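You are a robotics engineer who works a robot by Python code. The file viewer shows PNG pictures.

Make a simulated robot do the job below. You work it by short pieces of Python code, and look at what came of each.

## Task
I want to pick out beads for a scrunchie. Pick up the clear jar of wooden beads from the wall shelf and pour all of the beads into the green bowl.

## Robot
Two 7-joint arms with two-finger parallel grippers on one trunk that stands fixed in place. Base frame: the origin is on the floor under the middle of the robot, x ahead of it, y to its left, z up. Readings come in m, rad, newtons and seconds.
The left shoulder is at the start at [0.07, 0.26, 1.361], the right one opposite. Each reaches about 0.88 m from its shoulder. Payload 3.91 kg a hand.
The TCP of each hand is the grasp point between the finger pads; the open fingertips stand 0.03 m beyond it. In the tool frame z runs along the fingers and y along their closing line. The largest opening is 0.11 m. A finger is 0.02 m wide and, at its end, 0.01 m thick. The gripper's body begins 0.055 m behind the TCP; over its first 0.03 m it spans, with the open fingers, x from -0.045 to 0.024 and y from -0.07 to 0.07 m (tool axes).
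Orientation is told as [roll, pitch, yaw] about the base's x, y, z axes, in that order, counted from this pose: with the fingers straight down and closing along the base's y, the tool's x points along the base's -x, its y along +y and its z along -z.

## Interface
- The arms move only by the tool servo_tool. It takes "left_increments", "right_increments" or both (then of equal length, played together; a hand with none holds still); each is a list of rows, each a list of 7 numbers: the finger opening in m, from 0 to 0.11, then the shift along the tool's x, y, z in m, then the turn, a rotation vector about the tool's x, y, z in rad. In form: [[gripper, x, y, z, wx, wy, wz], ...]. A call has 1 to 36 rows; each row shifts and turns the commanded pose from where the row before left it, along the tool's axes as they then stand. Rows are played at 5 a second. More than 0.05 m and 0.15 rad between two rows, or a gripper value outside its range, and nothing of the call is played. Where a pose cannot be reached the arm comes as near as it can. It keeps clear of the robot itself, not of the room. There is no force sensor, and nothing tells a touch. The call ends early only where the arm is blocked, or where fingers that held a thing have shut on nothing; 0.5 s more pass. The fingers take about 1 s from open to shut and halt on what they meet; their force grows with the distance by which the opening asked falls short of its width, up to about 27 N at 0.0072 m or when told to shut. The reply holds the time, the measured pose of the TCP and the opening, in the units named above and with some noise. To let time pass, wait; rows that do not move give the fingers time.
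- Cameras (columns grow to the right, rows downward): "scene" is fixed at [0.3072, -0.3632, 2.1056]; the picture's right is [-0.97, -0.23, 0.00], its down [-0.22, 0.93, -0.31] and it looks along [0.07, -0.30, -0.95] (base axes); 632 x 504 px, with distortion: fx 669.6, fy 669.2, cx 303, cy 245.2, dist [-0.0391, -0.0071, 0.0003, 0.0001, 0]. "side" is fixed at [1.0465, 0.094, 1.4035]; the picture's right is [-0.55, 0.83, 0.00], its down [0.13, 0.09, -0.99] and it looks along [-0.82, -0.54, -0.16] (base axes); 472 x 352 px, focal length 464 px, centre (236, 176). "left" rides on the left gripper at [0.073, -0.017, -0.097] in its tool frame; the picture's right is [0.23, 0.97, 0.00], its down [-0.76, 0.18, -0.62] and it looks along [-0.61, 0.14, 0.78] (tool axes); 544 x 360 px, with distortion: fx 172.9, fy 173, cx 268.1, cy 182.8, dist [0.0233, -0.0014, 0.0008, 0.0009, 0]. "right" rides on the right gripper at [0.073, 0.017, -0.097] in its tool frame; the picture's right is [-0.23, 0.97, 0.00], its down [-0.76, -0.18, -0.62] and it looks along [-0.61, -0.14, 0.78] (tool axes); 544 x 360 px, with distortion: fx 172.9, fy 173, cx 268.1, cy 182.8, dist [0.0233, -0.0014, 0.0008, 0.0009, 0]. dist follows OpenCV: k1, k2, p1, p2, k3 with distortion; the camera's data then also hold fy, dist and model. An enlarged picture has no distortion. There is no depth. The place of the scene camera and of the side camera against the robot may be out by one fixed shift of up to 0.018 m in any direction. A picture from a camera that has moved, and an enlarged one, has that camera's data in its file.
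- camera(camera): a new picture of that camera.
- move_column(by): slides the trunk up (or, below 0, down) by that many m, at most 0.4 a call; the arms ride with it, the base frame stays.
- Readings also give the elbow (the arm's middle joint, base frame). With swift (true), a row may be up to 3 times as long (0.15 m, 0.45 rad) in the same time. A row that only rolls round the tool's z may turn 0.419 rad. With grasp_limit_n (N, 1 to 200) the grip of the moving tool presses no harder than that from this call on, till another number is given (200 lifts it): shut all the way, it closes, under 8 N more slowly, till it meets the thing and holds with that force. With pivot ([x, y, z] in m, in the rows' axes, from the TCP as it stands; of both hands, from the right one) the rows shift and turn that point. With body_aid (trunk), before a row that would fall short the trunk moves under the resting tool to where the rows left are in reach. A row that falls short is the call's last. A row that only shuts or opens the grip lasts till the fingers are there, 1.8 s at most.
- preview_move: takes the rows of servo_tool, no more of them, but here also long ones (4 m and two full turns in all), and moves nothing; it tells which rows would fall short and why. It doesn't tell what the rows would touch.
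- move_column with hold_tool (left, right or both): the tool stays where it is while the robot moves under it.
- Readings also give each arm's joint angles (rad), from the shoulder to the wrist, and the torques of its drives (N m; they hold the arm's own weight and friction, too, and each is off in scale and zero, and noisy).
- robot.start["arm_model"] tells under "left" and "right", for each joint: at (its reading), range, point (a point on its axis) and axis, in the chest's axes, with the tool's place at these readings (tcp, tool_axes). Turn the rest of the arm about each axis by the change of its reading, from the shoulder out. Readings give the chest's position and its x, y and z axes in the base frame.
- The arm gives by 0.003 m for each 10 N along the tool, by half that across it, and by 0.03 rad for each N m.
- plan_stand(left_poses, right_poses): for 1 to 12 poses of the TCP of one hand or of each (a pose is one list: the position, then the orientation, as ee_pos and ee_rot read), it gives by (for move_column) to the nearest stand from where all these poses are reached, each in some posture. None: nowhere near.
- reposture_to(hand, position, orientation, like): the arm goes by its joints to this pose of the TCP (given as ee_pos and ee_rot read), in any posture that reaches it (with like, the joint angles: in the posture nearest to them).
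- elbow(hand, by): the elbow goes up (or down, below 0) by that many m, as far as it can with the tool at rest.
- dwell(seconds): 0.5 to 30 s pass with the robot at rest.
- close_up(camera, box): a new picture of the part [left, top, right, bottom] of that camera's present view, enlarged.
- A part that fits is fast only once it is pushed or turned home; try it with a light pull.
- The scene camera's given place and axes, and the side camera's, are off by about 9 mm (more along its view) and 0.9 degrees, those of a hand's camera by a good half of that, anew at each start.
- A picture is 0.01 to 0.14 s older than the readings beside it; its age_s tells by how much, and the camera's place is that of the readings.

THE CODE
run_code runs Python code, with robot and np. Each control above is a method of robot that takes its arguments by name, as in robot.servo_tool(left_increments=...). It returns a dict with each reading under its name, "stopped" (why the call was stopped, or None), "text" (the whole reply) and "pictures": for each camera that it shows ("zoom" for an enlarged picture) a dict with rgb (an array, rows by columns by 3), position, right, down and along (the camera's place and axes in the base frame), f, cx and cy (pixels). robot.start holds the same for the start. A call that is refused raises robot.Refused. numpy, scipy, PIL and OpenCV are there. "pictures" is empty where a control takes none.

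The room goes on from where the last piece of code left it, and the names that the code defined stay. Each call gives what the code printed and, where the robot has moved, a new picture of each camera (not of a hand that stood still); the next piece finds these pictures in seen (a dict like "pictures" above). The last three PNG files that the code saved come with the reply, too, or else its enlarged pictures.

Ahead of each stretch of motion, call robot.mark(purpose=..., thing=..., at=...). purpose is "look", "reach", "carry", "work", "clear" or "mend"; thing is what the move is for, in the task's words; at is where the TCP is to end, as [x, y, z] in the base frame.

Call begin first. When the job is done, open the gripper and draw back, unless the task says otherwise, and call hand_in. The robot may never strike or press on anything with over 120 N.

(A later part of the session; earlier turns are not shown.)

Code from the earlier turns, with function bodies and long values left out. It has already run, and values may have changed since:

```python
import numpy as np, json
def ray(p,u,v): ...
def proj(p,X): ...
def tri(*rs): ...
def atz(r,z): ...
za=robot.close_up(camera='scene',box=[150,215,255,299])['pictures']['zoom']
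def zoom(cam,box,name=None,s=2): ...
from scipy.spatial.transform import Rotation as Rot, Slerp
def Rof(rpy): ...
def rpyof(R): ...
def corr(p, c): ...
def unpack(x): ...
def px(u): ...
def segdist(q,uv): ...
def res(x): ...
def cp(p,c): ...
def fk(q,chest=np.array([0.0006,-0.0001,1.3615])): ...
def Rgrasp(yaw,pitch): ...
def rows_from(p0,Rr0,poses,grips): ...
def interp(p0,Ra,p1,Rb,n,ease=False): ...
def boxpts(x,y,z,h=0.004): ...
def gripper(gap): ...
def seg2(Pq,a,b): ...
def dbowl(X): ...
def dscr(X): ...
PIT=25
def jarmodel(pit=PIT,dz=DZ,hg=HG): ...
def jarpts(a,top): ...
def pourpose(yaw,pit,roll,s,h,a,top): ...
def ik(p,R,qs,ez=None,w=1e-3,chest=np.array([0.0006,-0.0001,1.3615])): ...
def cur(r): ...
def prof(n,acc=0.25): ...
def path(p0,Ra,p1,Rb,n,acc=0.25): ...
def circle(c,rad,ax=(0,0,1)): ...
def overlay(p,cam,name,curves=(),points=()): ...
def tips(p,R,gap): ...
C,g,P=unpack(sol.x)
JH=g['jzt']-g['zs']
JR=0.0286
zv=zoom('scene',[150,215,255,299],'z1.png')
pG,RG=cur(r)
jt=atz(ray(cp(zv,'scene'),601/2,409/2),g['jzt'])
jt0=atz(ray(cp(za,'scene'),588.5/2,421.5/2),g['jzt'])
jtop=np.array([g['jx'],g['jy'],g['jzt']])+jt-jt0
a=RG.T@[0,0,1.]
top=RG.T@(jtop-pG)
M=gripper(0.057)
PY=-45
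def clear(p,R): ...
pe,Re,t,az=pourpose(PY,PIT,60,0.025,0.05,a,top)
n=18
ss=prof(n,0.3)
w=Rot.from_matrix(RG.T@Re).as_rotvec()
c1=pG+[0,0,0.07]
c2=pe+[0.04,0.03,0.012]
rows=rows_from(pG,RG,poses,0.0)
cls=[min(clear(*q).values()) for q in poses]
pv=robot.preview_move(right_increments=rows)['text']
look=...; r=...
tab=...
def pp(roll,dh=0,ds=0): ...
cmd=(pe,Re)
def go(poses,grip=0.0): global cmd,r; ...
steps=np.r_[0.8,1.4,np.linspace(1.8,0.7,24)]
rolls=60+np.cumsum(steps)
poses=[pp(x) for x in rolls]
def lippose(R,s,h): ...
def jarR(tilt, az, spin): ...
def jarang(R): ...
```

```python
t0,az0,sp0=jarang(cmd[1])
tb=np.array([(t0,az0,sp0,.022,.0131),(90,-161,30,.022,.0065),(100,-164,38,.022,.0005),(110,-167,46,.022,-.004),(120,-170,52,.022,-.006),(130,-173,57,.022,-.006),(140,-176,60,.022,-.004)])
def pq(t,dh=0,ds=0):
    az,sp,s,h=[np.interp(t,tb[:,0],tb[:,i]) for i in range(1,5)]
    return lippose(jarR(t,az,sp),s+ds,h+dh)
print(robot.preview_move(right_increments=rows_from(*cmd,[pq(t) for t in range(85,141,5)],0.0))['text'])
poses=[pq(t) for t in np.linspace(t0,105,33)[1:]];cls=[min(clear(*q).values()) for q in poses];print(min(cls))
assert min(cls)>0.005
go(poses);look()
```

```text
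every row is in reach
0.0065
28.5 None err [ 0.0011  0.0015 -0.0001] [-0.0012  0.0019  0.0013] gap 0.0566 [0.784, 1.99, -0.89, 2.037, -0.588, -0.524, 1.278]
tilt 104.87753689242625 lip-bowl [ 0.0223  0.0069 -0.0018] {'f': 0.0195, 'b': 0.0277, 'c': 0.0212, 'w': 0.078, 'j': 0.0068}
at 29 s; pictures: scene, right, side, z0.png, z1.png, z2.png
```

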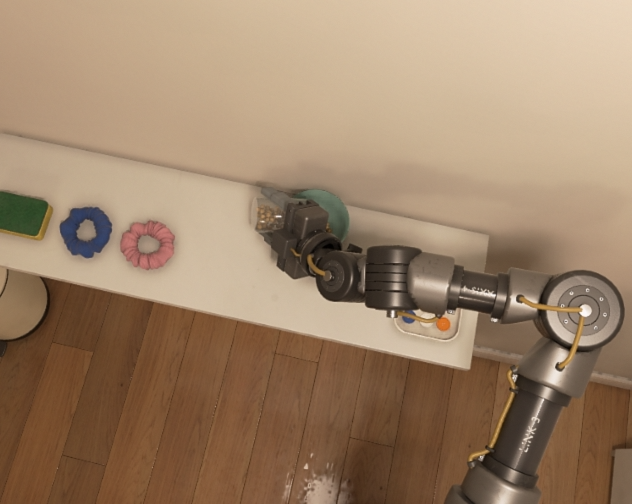

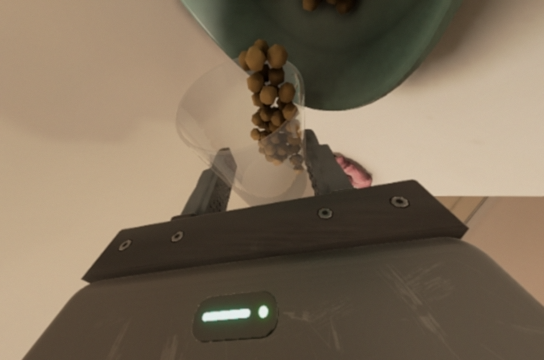

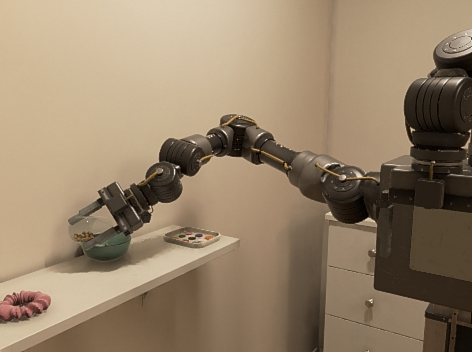

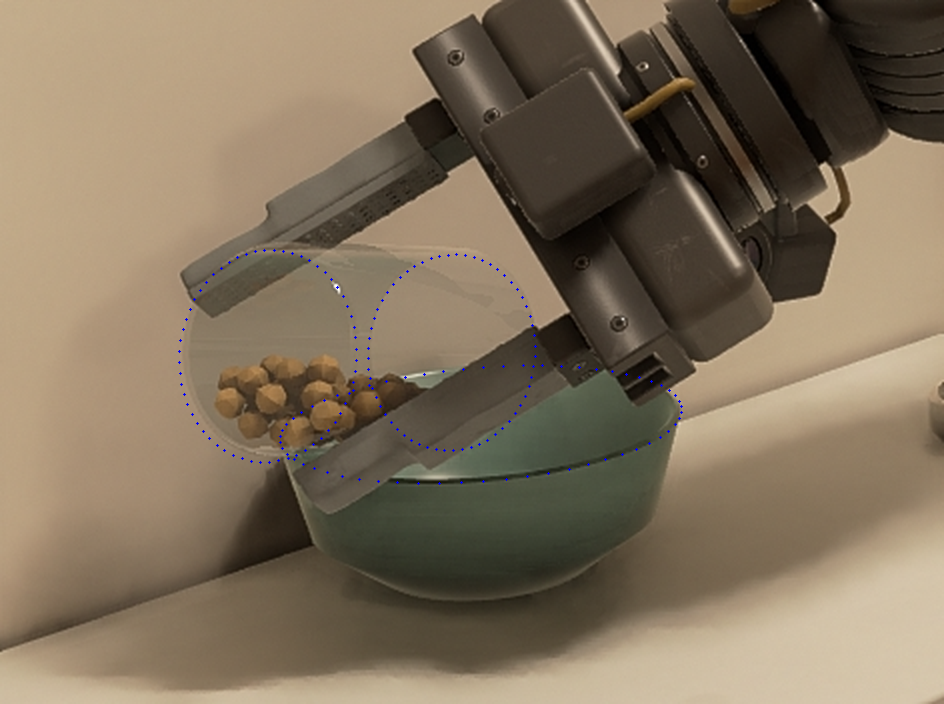

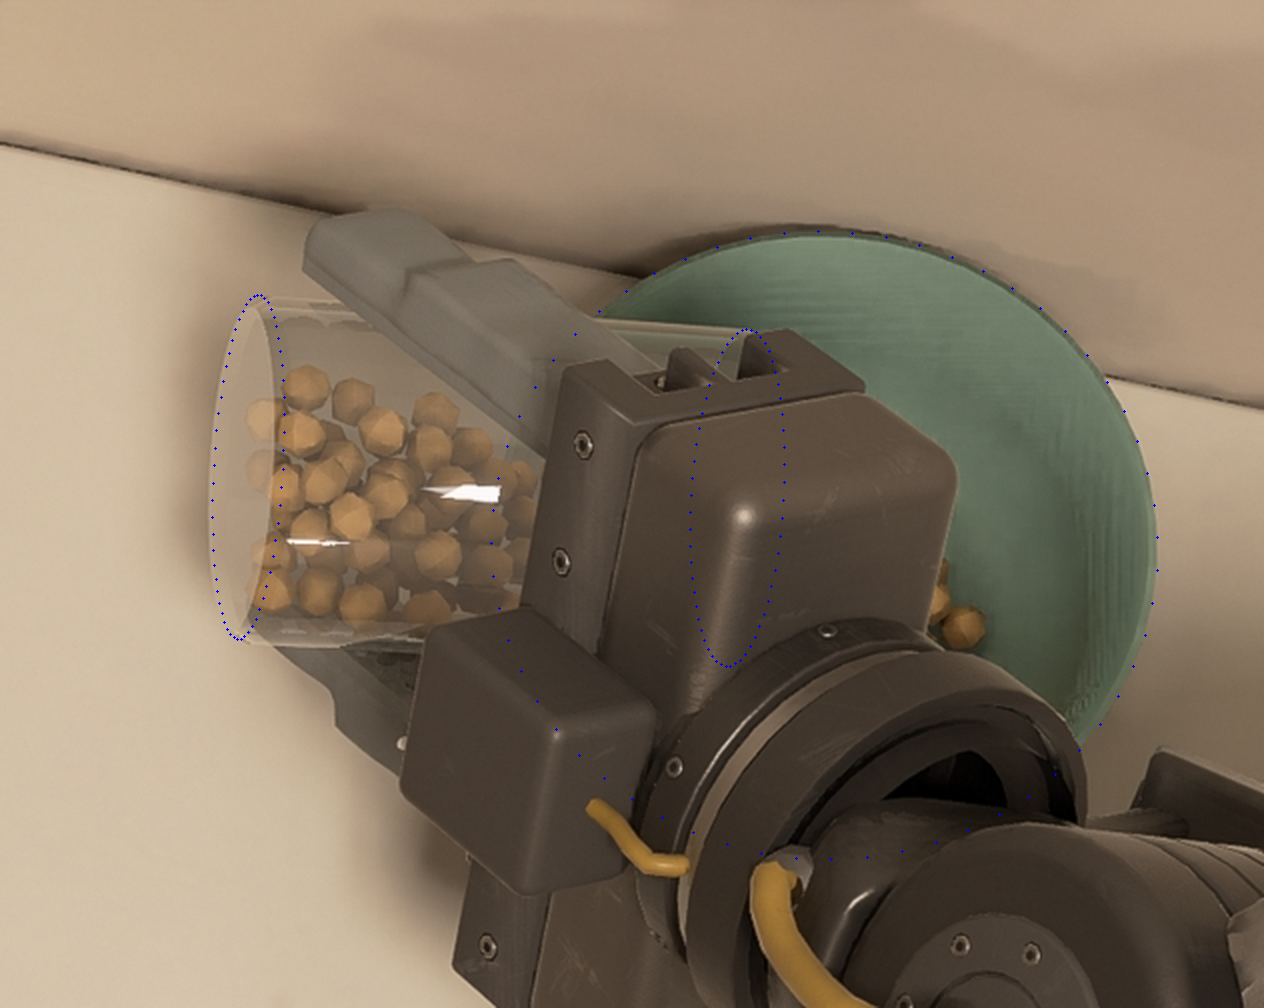

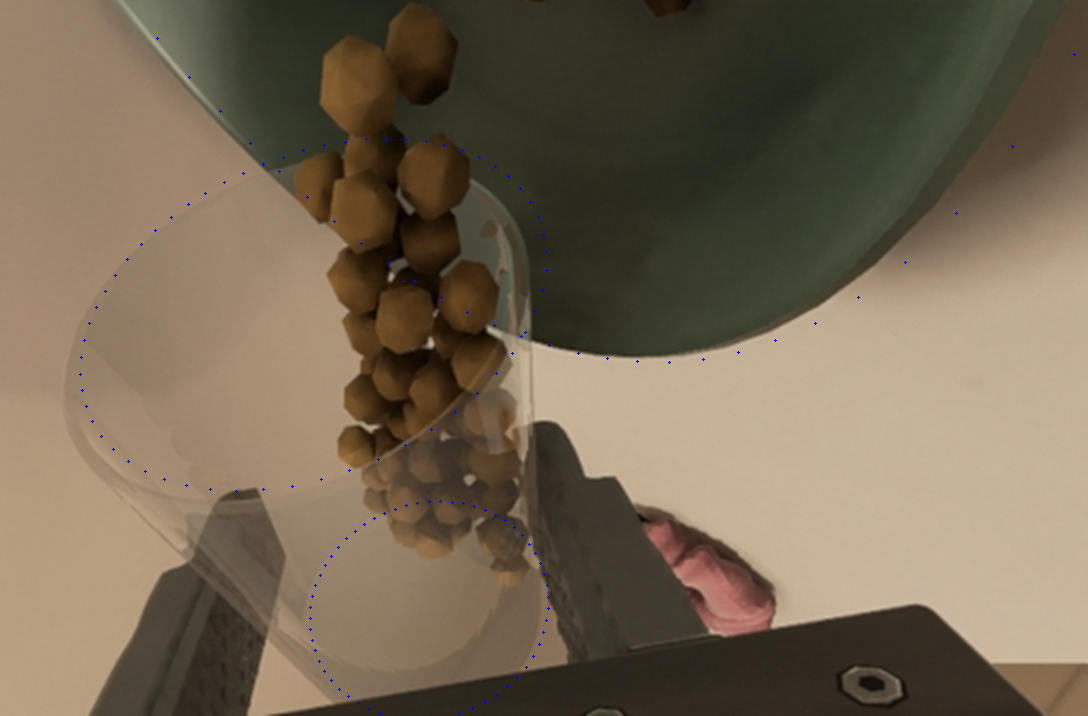

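```python
poses=[pq(t) for t in np.linspace(105,124,25)[1:]];cls=[min(clear(*q).values()) for q in poses];print(min(cls))
assert min(cls)>0.005
robot.mark(purpose='work',thing='pour the beads into the green bowl',at=[float(v) for v in poses[-1][0]])
go(poses);look()
```

```text
0.0075
34.7 None err [0.0019 0.0014 0.0015] [-0.0022 -0.0003 -0.    ] gap 0.0566 [0.984, 2.072, -1.192, 2.012, -0.237, -0.36, 1.382]
tilt 123.99729845222625 lip-bowl [ 0.0237  0.0047 -0.0045] {'f': 0.0224, 'b': 0.0327, 'c': 0.0158, 'w': 0.0709, 'j': 0.0144}
at 35 s; pictures: scene, right, side, z0.png, z1.png, z2.png
```

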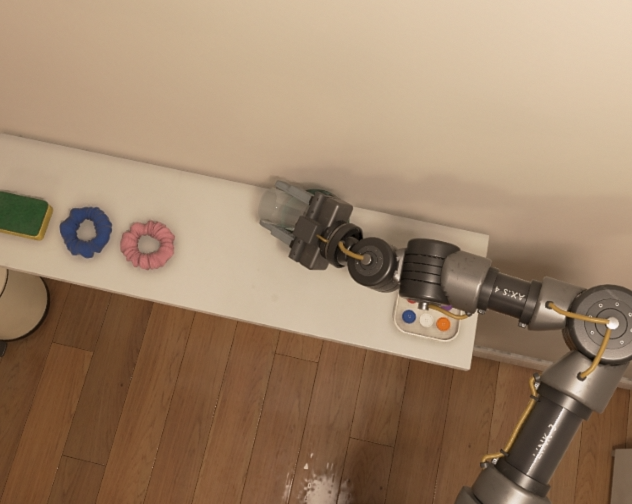

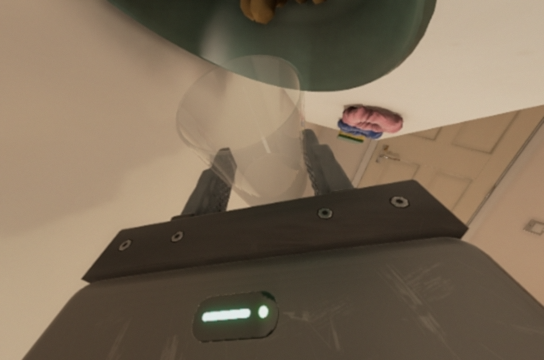

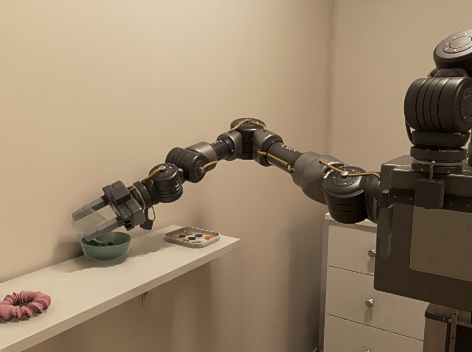

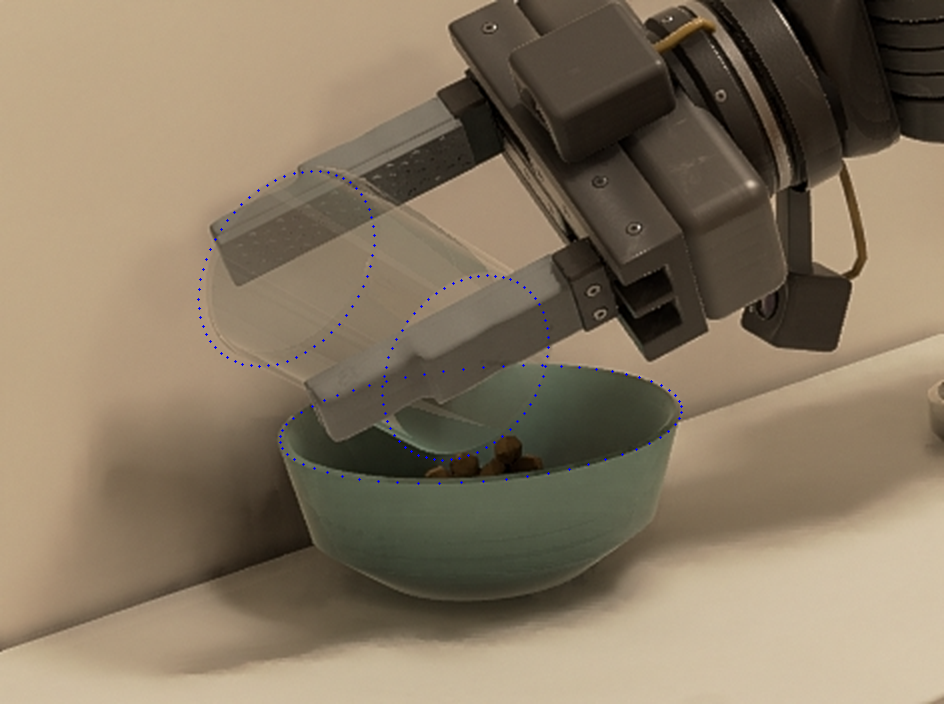

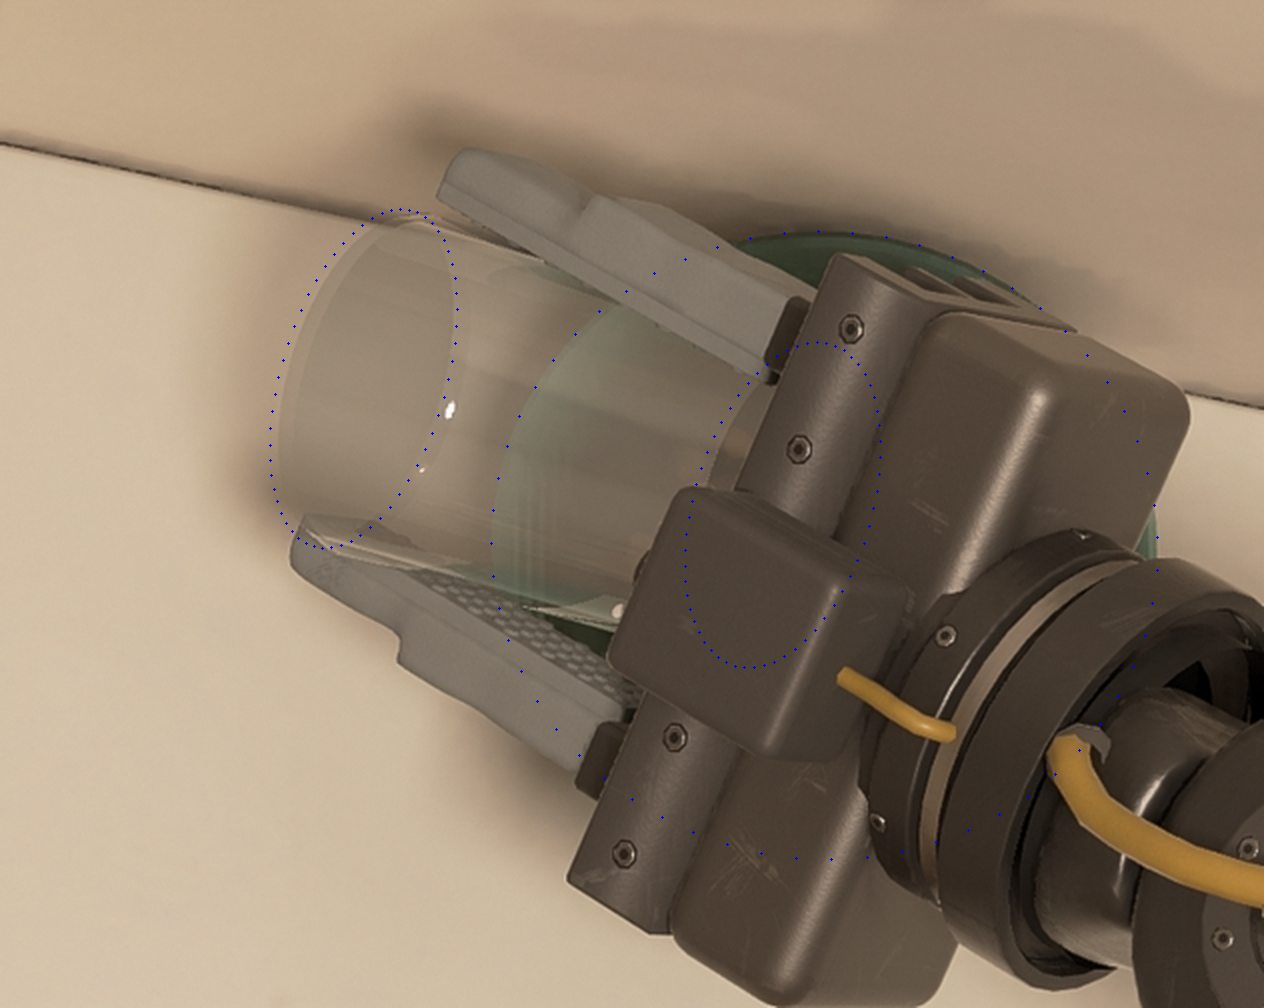

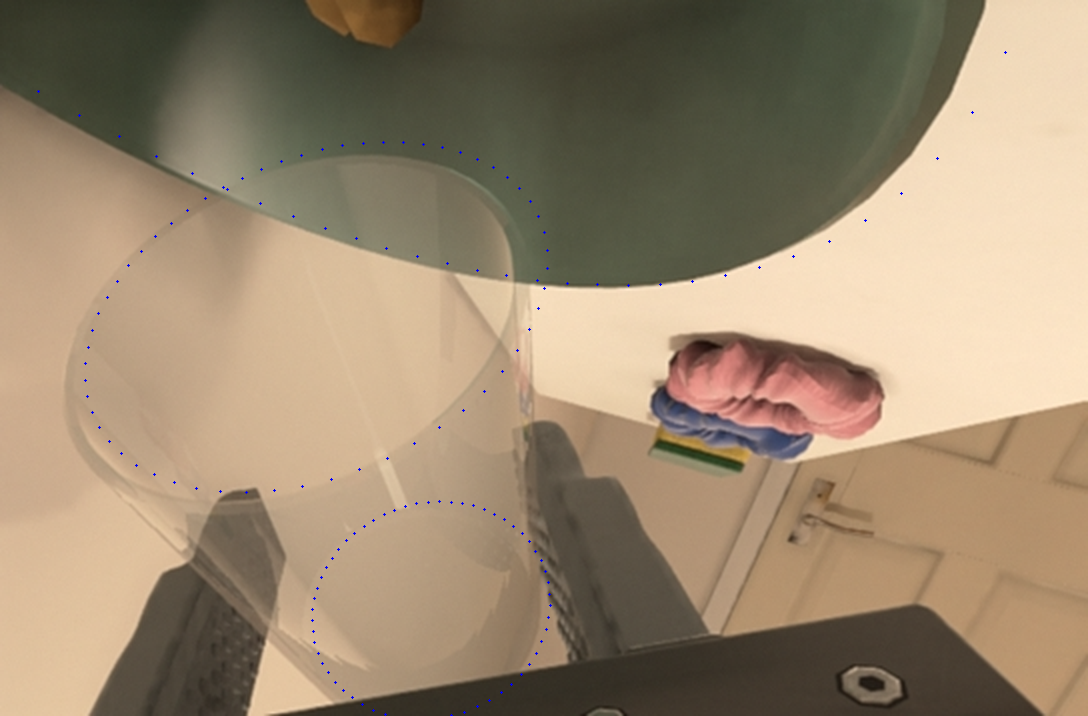

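```python
ps,Rs=cmd;pT=pG+[0.0008,0.0015,0.001]
n=28;ss=prof(n,0.3);w=Rot.from_matrix(Rs.T@RG).as_rotvec()
c1=ps+[0.02,0.03,0.03];c2=pT+[0,0,0.10]
poses=[]
for s in ss:
    p=(1-s)**3*ps+3*s*(1-s)**2*c1+3*s*s*(1-s)*c2+s**3*pT
    poses.append([p,None])
us=np.r_[prof(24,0.22),np.ones(n-24)]
poses=[(q[0],Rs@Rot.from_rotvec(w*u).as_matrix()) for q,u in zip(poses,us)]
rows=rows_from(ps,Rs,poses,0.0)
mx=np.linalg.norm(np.array(rows)[:,4:],axis=1).max();print(mx)
cls=[min(clear(*q).values()) for q in poses];print(cls)
AllP=np.concatenate(list(M.values()))
sc=[round(float(dscr(AllP@R.T+p-[0.004,-0.005,-0.008]).min()),3) for p,R in poses];print(sc)
pv=robot.preview_move(right_increments=rows)['text'];print(pv)
if pv=='every row is in reach' and min(cls[:-4])>0.01 and mx<0.15 and min(sc)>0.008:
    robot.mark(purpose='carry',thing='emptied clear jar, back to its place on the wall shelf',at=[float(v) for v in pT])
    go(poses);print(r['right_ee_pos'],pG)
    zu2=zoom('side',[30,222,150,312],'z0.png');zv2=zoom('scene',[160,170,370,310],'z1.png')
```

```text
0.13264569426298112
[0.0147, 0.0156, 0.0171, 0.0193, 0.0213, 0.0239, 0.0255, 0.0281, 0.0316, 0.0355, 0.04, 0.0448, 0.0501, 0.0556, 0.0613, 0.0624, 0.0598, 0.0551, 0.0498, 0.0432, 0.0361, 0.0288, 0.0217, 0.0148, 0.009, 0.0046, 0.0019, 0.001]
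[0.155, 0.155, 0.155, 0.154, 0.154, 0.152, 0.149, 0.145, 0.139, 0.133, 0.127, 0.119, 0.111, 0.103, 0.094, 0.085, 0.075, 0.065, 0.055, 0.045, 0.037, 0.031, 0.025, 0.022, 0.019, 0.017, 0.016, 0.016]
every row is in reach
40.7 None err [0.0007 0.0012 0.001 ] [-0.0013 -0.0002  0.0002] gap 0.0566 [-0.456, 2.089, 0.014, 2.056, -0.684, -0.92, -0.265]
[0.5136, -0.632, 1.0619] [ 0.5121 -0.6347  1.0599]
at 41 s; pictures: scene, right, side, z0.png, z1.png
```

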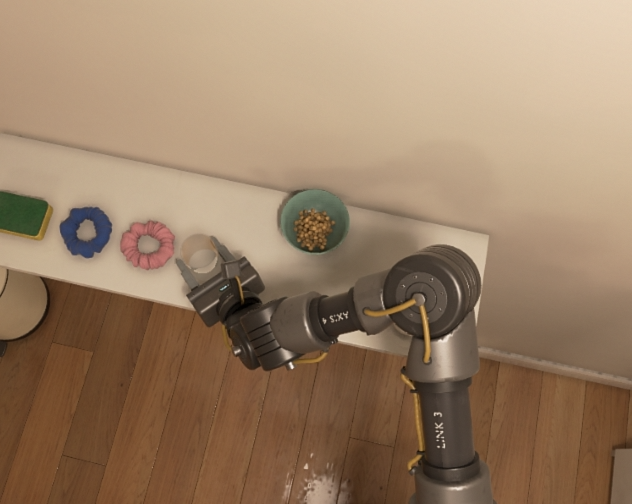

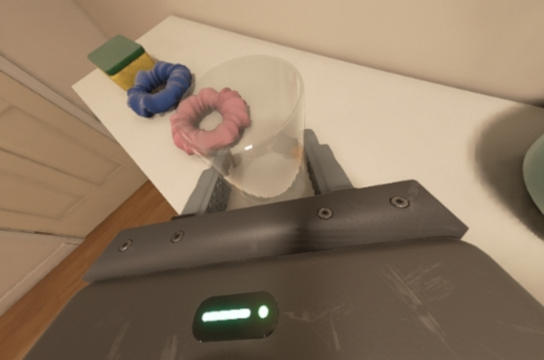

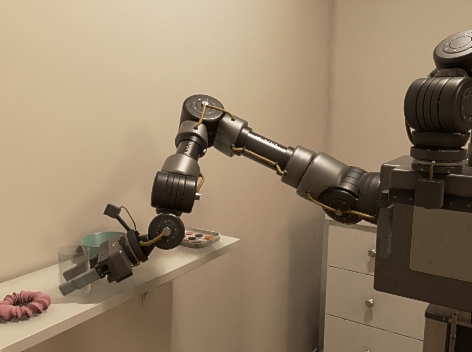

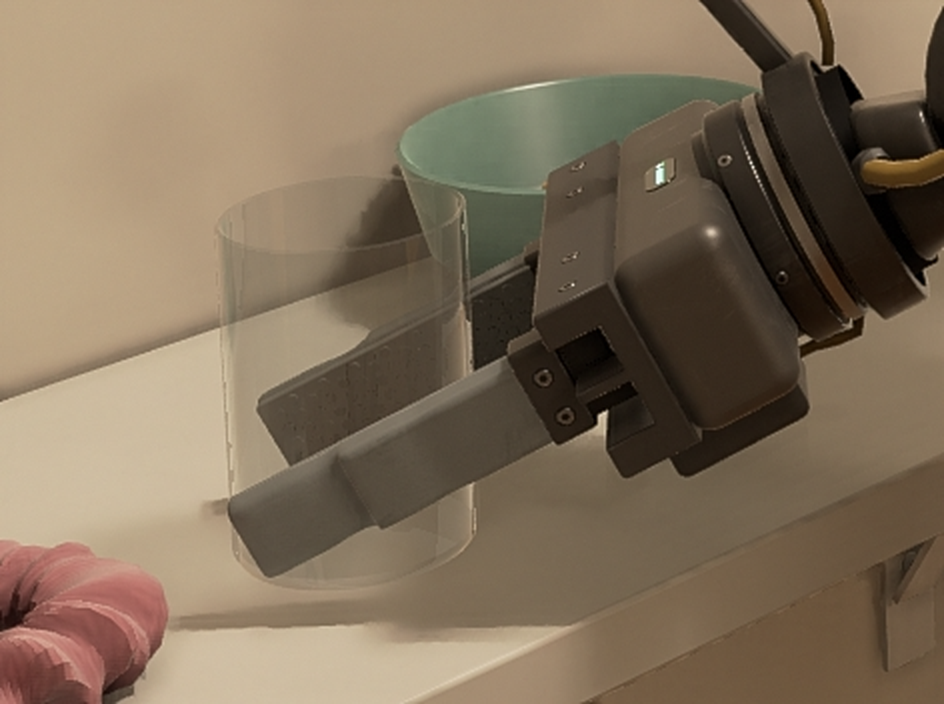

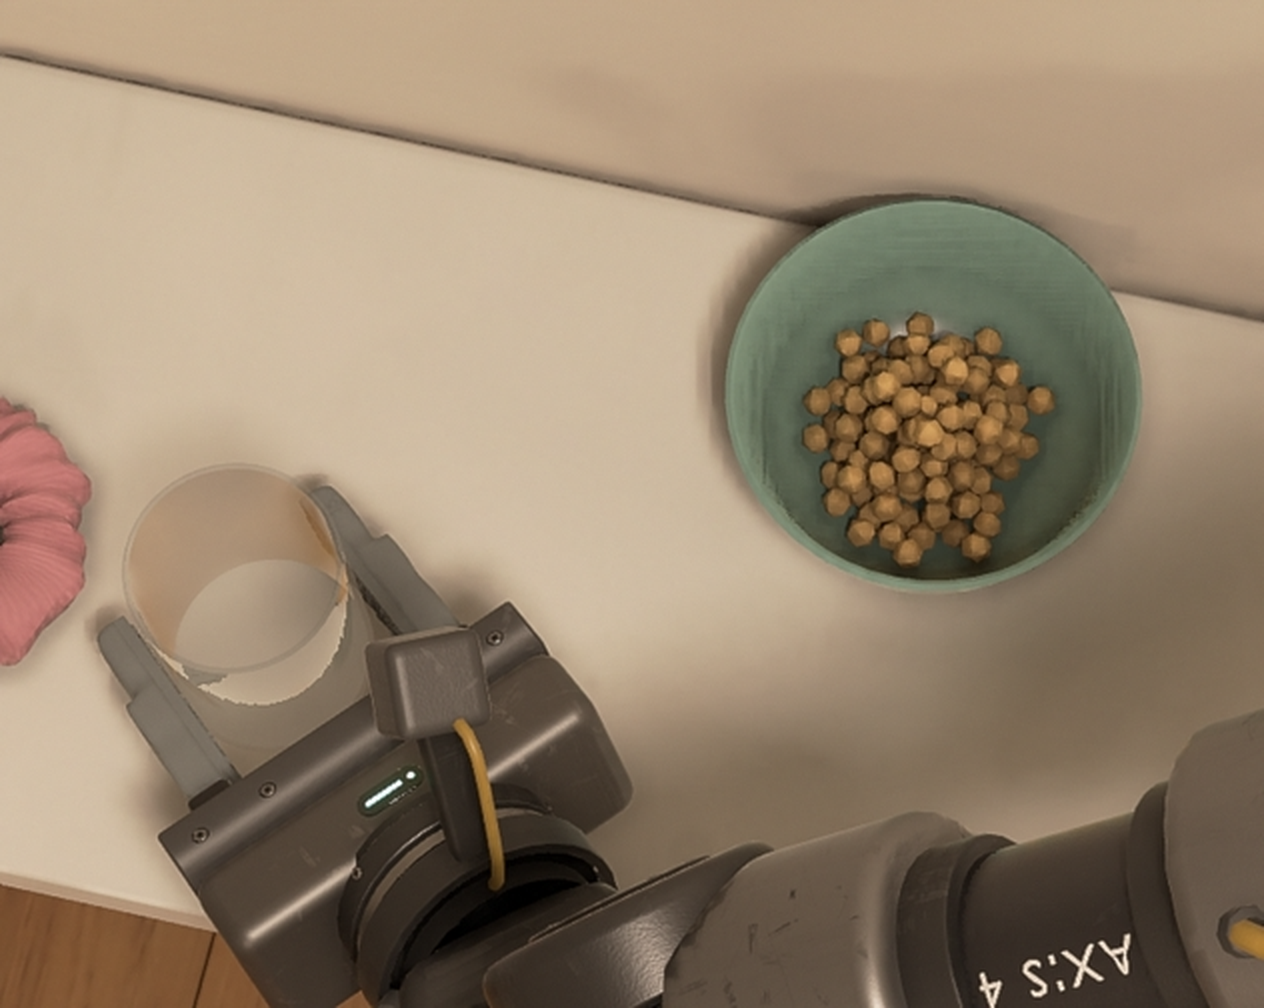

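```python
pD=pT-[0,0,0.0022]
robot.mark(purpose='carry',thing='emptied clear jar, back to its place on the wall shelf',at=[float(v) for v in pD])
go([(pD,RG)]);print(r['right_ee_pos'])
pB=pD-0.11*RG[:,2]+[0,0,0.04]
poses=[(pD,RG)]+path(pD,RG,pB,RG,9,0.35)
pv=robot.preview_move(right_increments=rows_from(*cmd,poses,0.08))['text'];print(pv)
assert pv=='every row is in reach'
robot.mark(purpose='clear',thing='clear jar',at=[float(v) for v in pB])
go(poses,[0.08]*7+[0.11]*3)
zoom('side',[30,200,250,330],'z0.png');zoom('scene',[130,150,500,400],'z1.png');zoom('scene',[160,170,370,310],'z2.png');
```

```text
41.1 None err [ 0.001  -0.0007  0.    ] [-0.0023 -0.0019  0.0011] gap 0.0566 [-0.459, 2.087, 0.014, 2.054, -0.679, -0.923, -0.269]
[0.5139, -0.6339, 1.0587]
every row is in reach
44.1 None err [0.0014 0.001  0.0011] [-0.0009  0.0022 -0.0025] gap 0.11 [-0.223, 2.342, 0.005, 2.428, -1.122, -0.815, 0.323]
at 44 s; pictures: scene, right, side, z0.png, z1.png, z2.png
```

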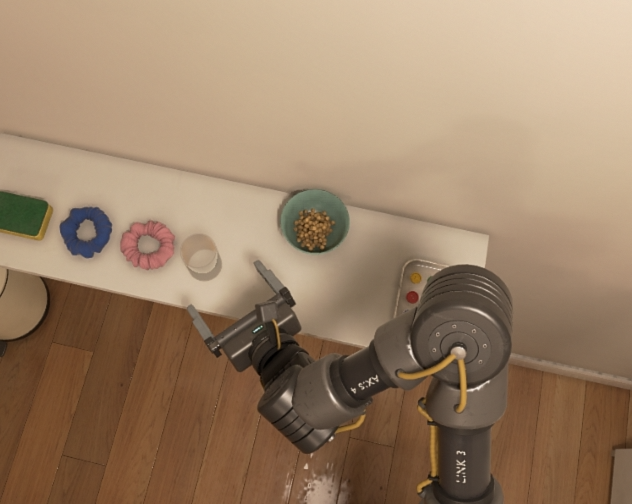

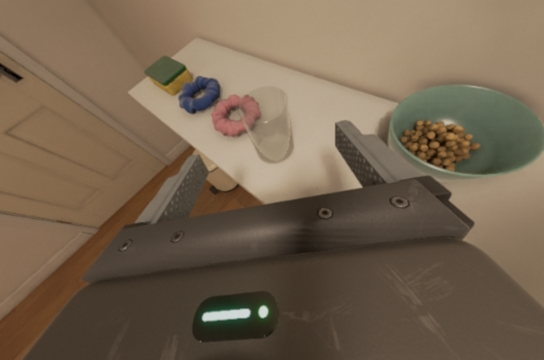

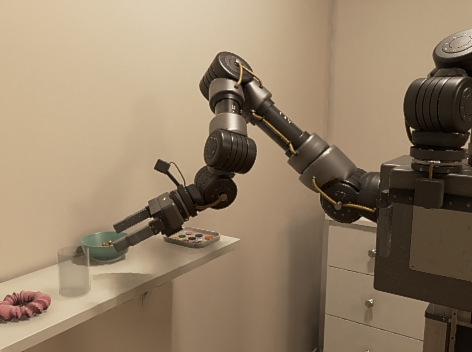

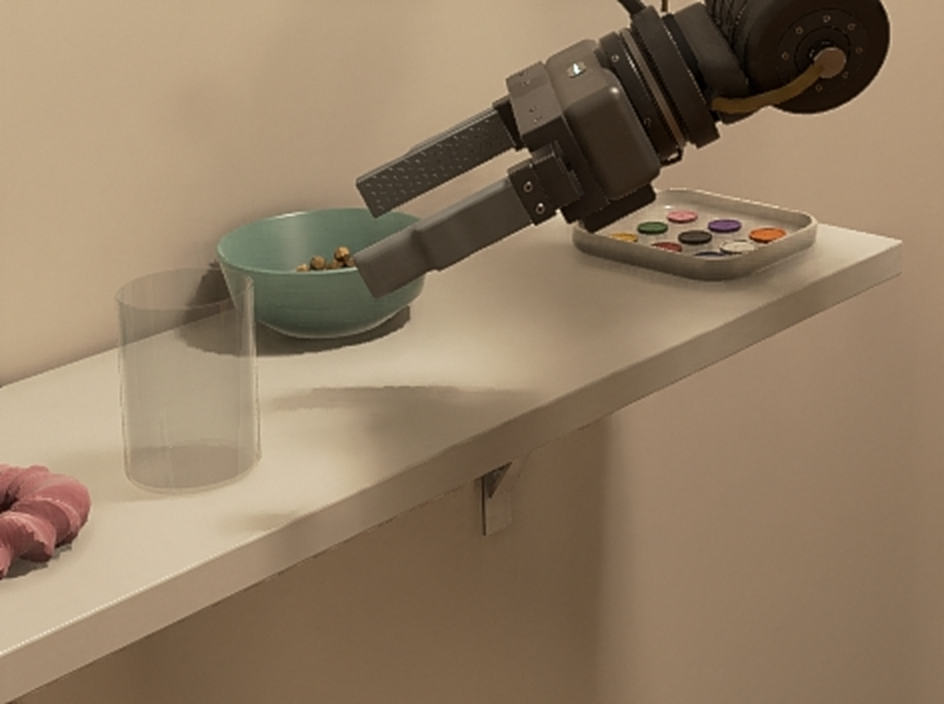

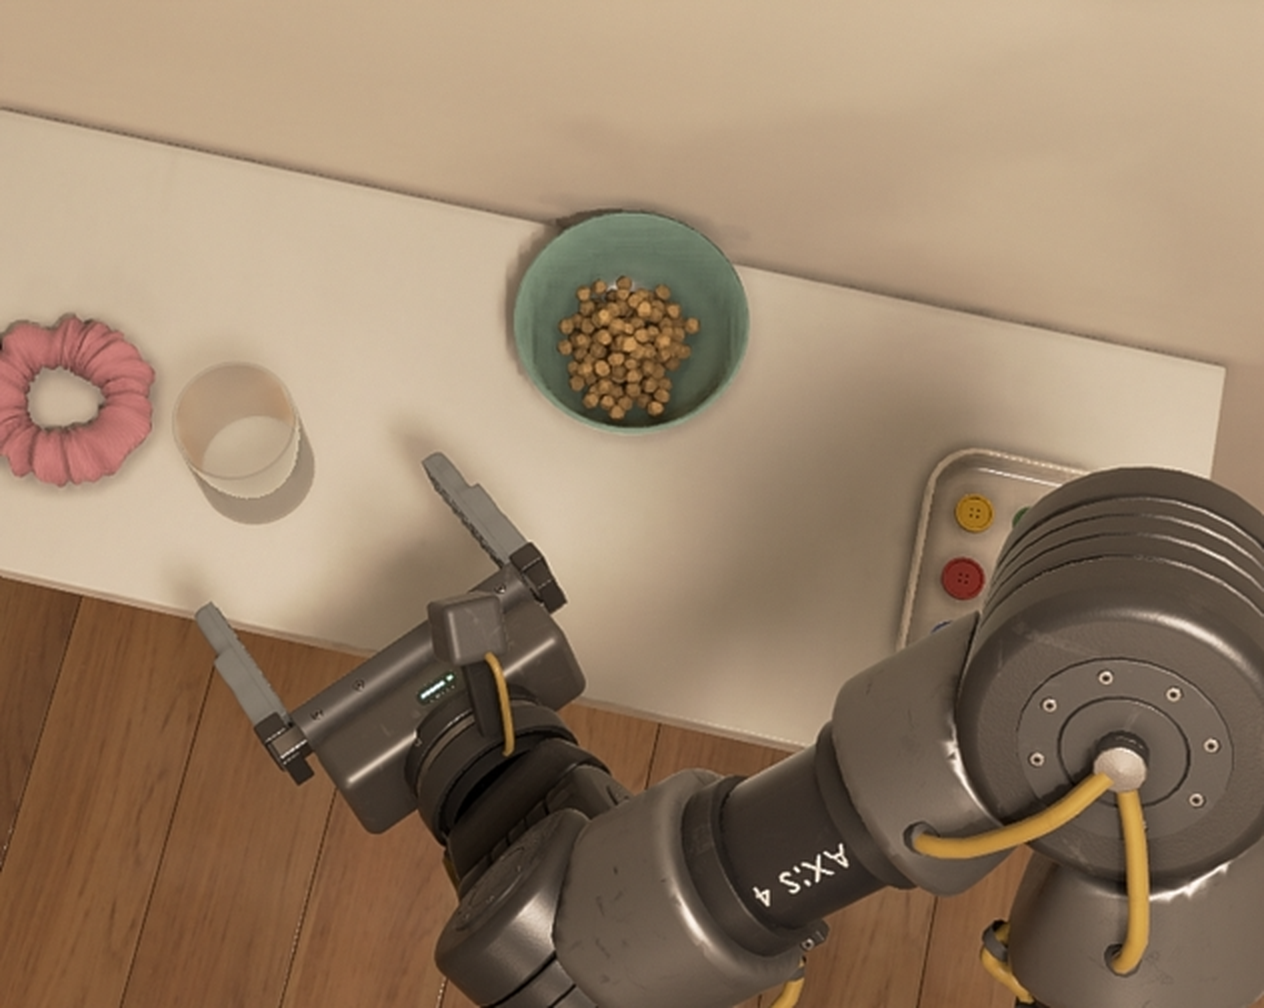

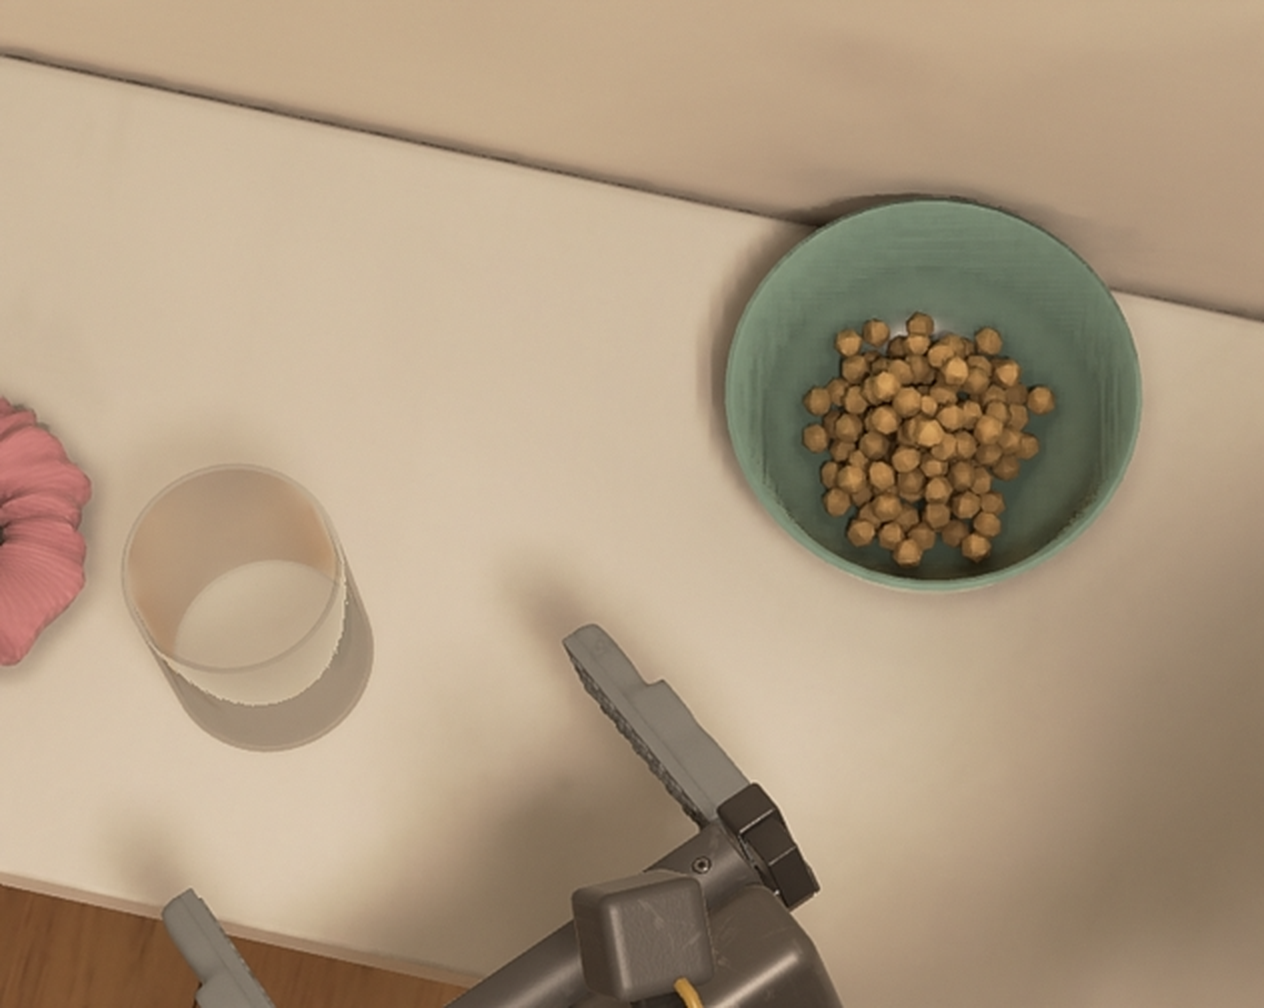

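Request:
hand_in()

```text
Handed in.
```

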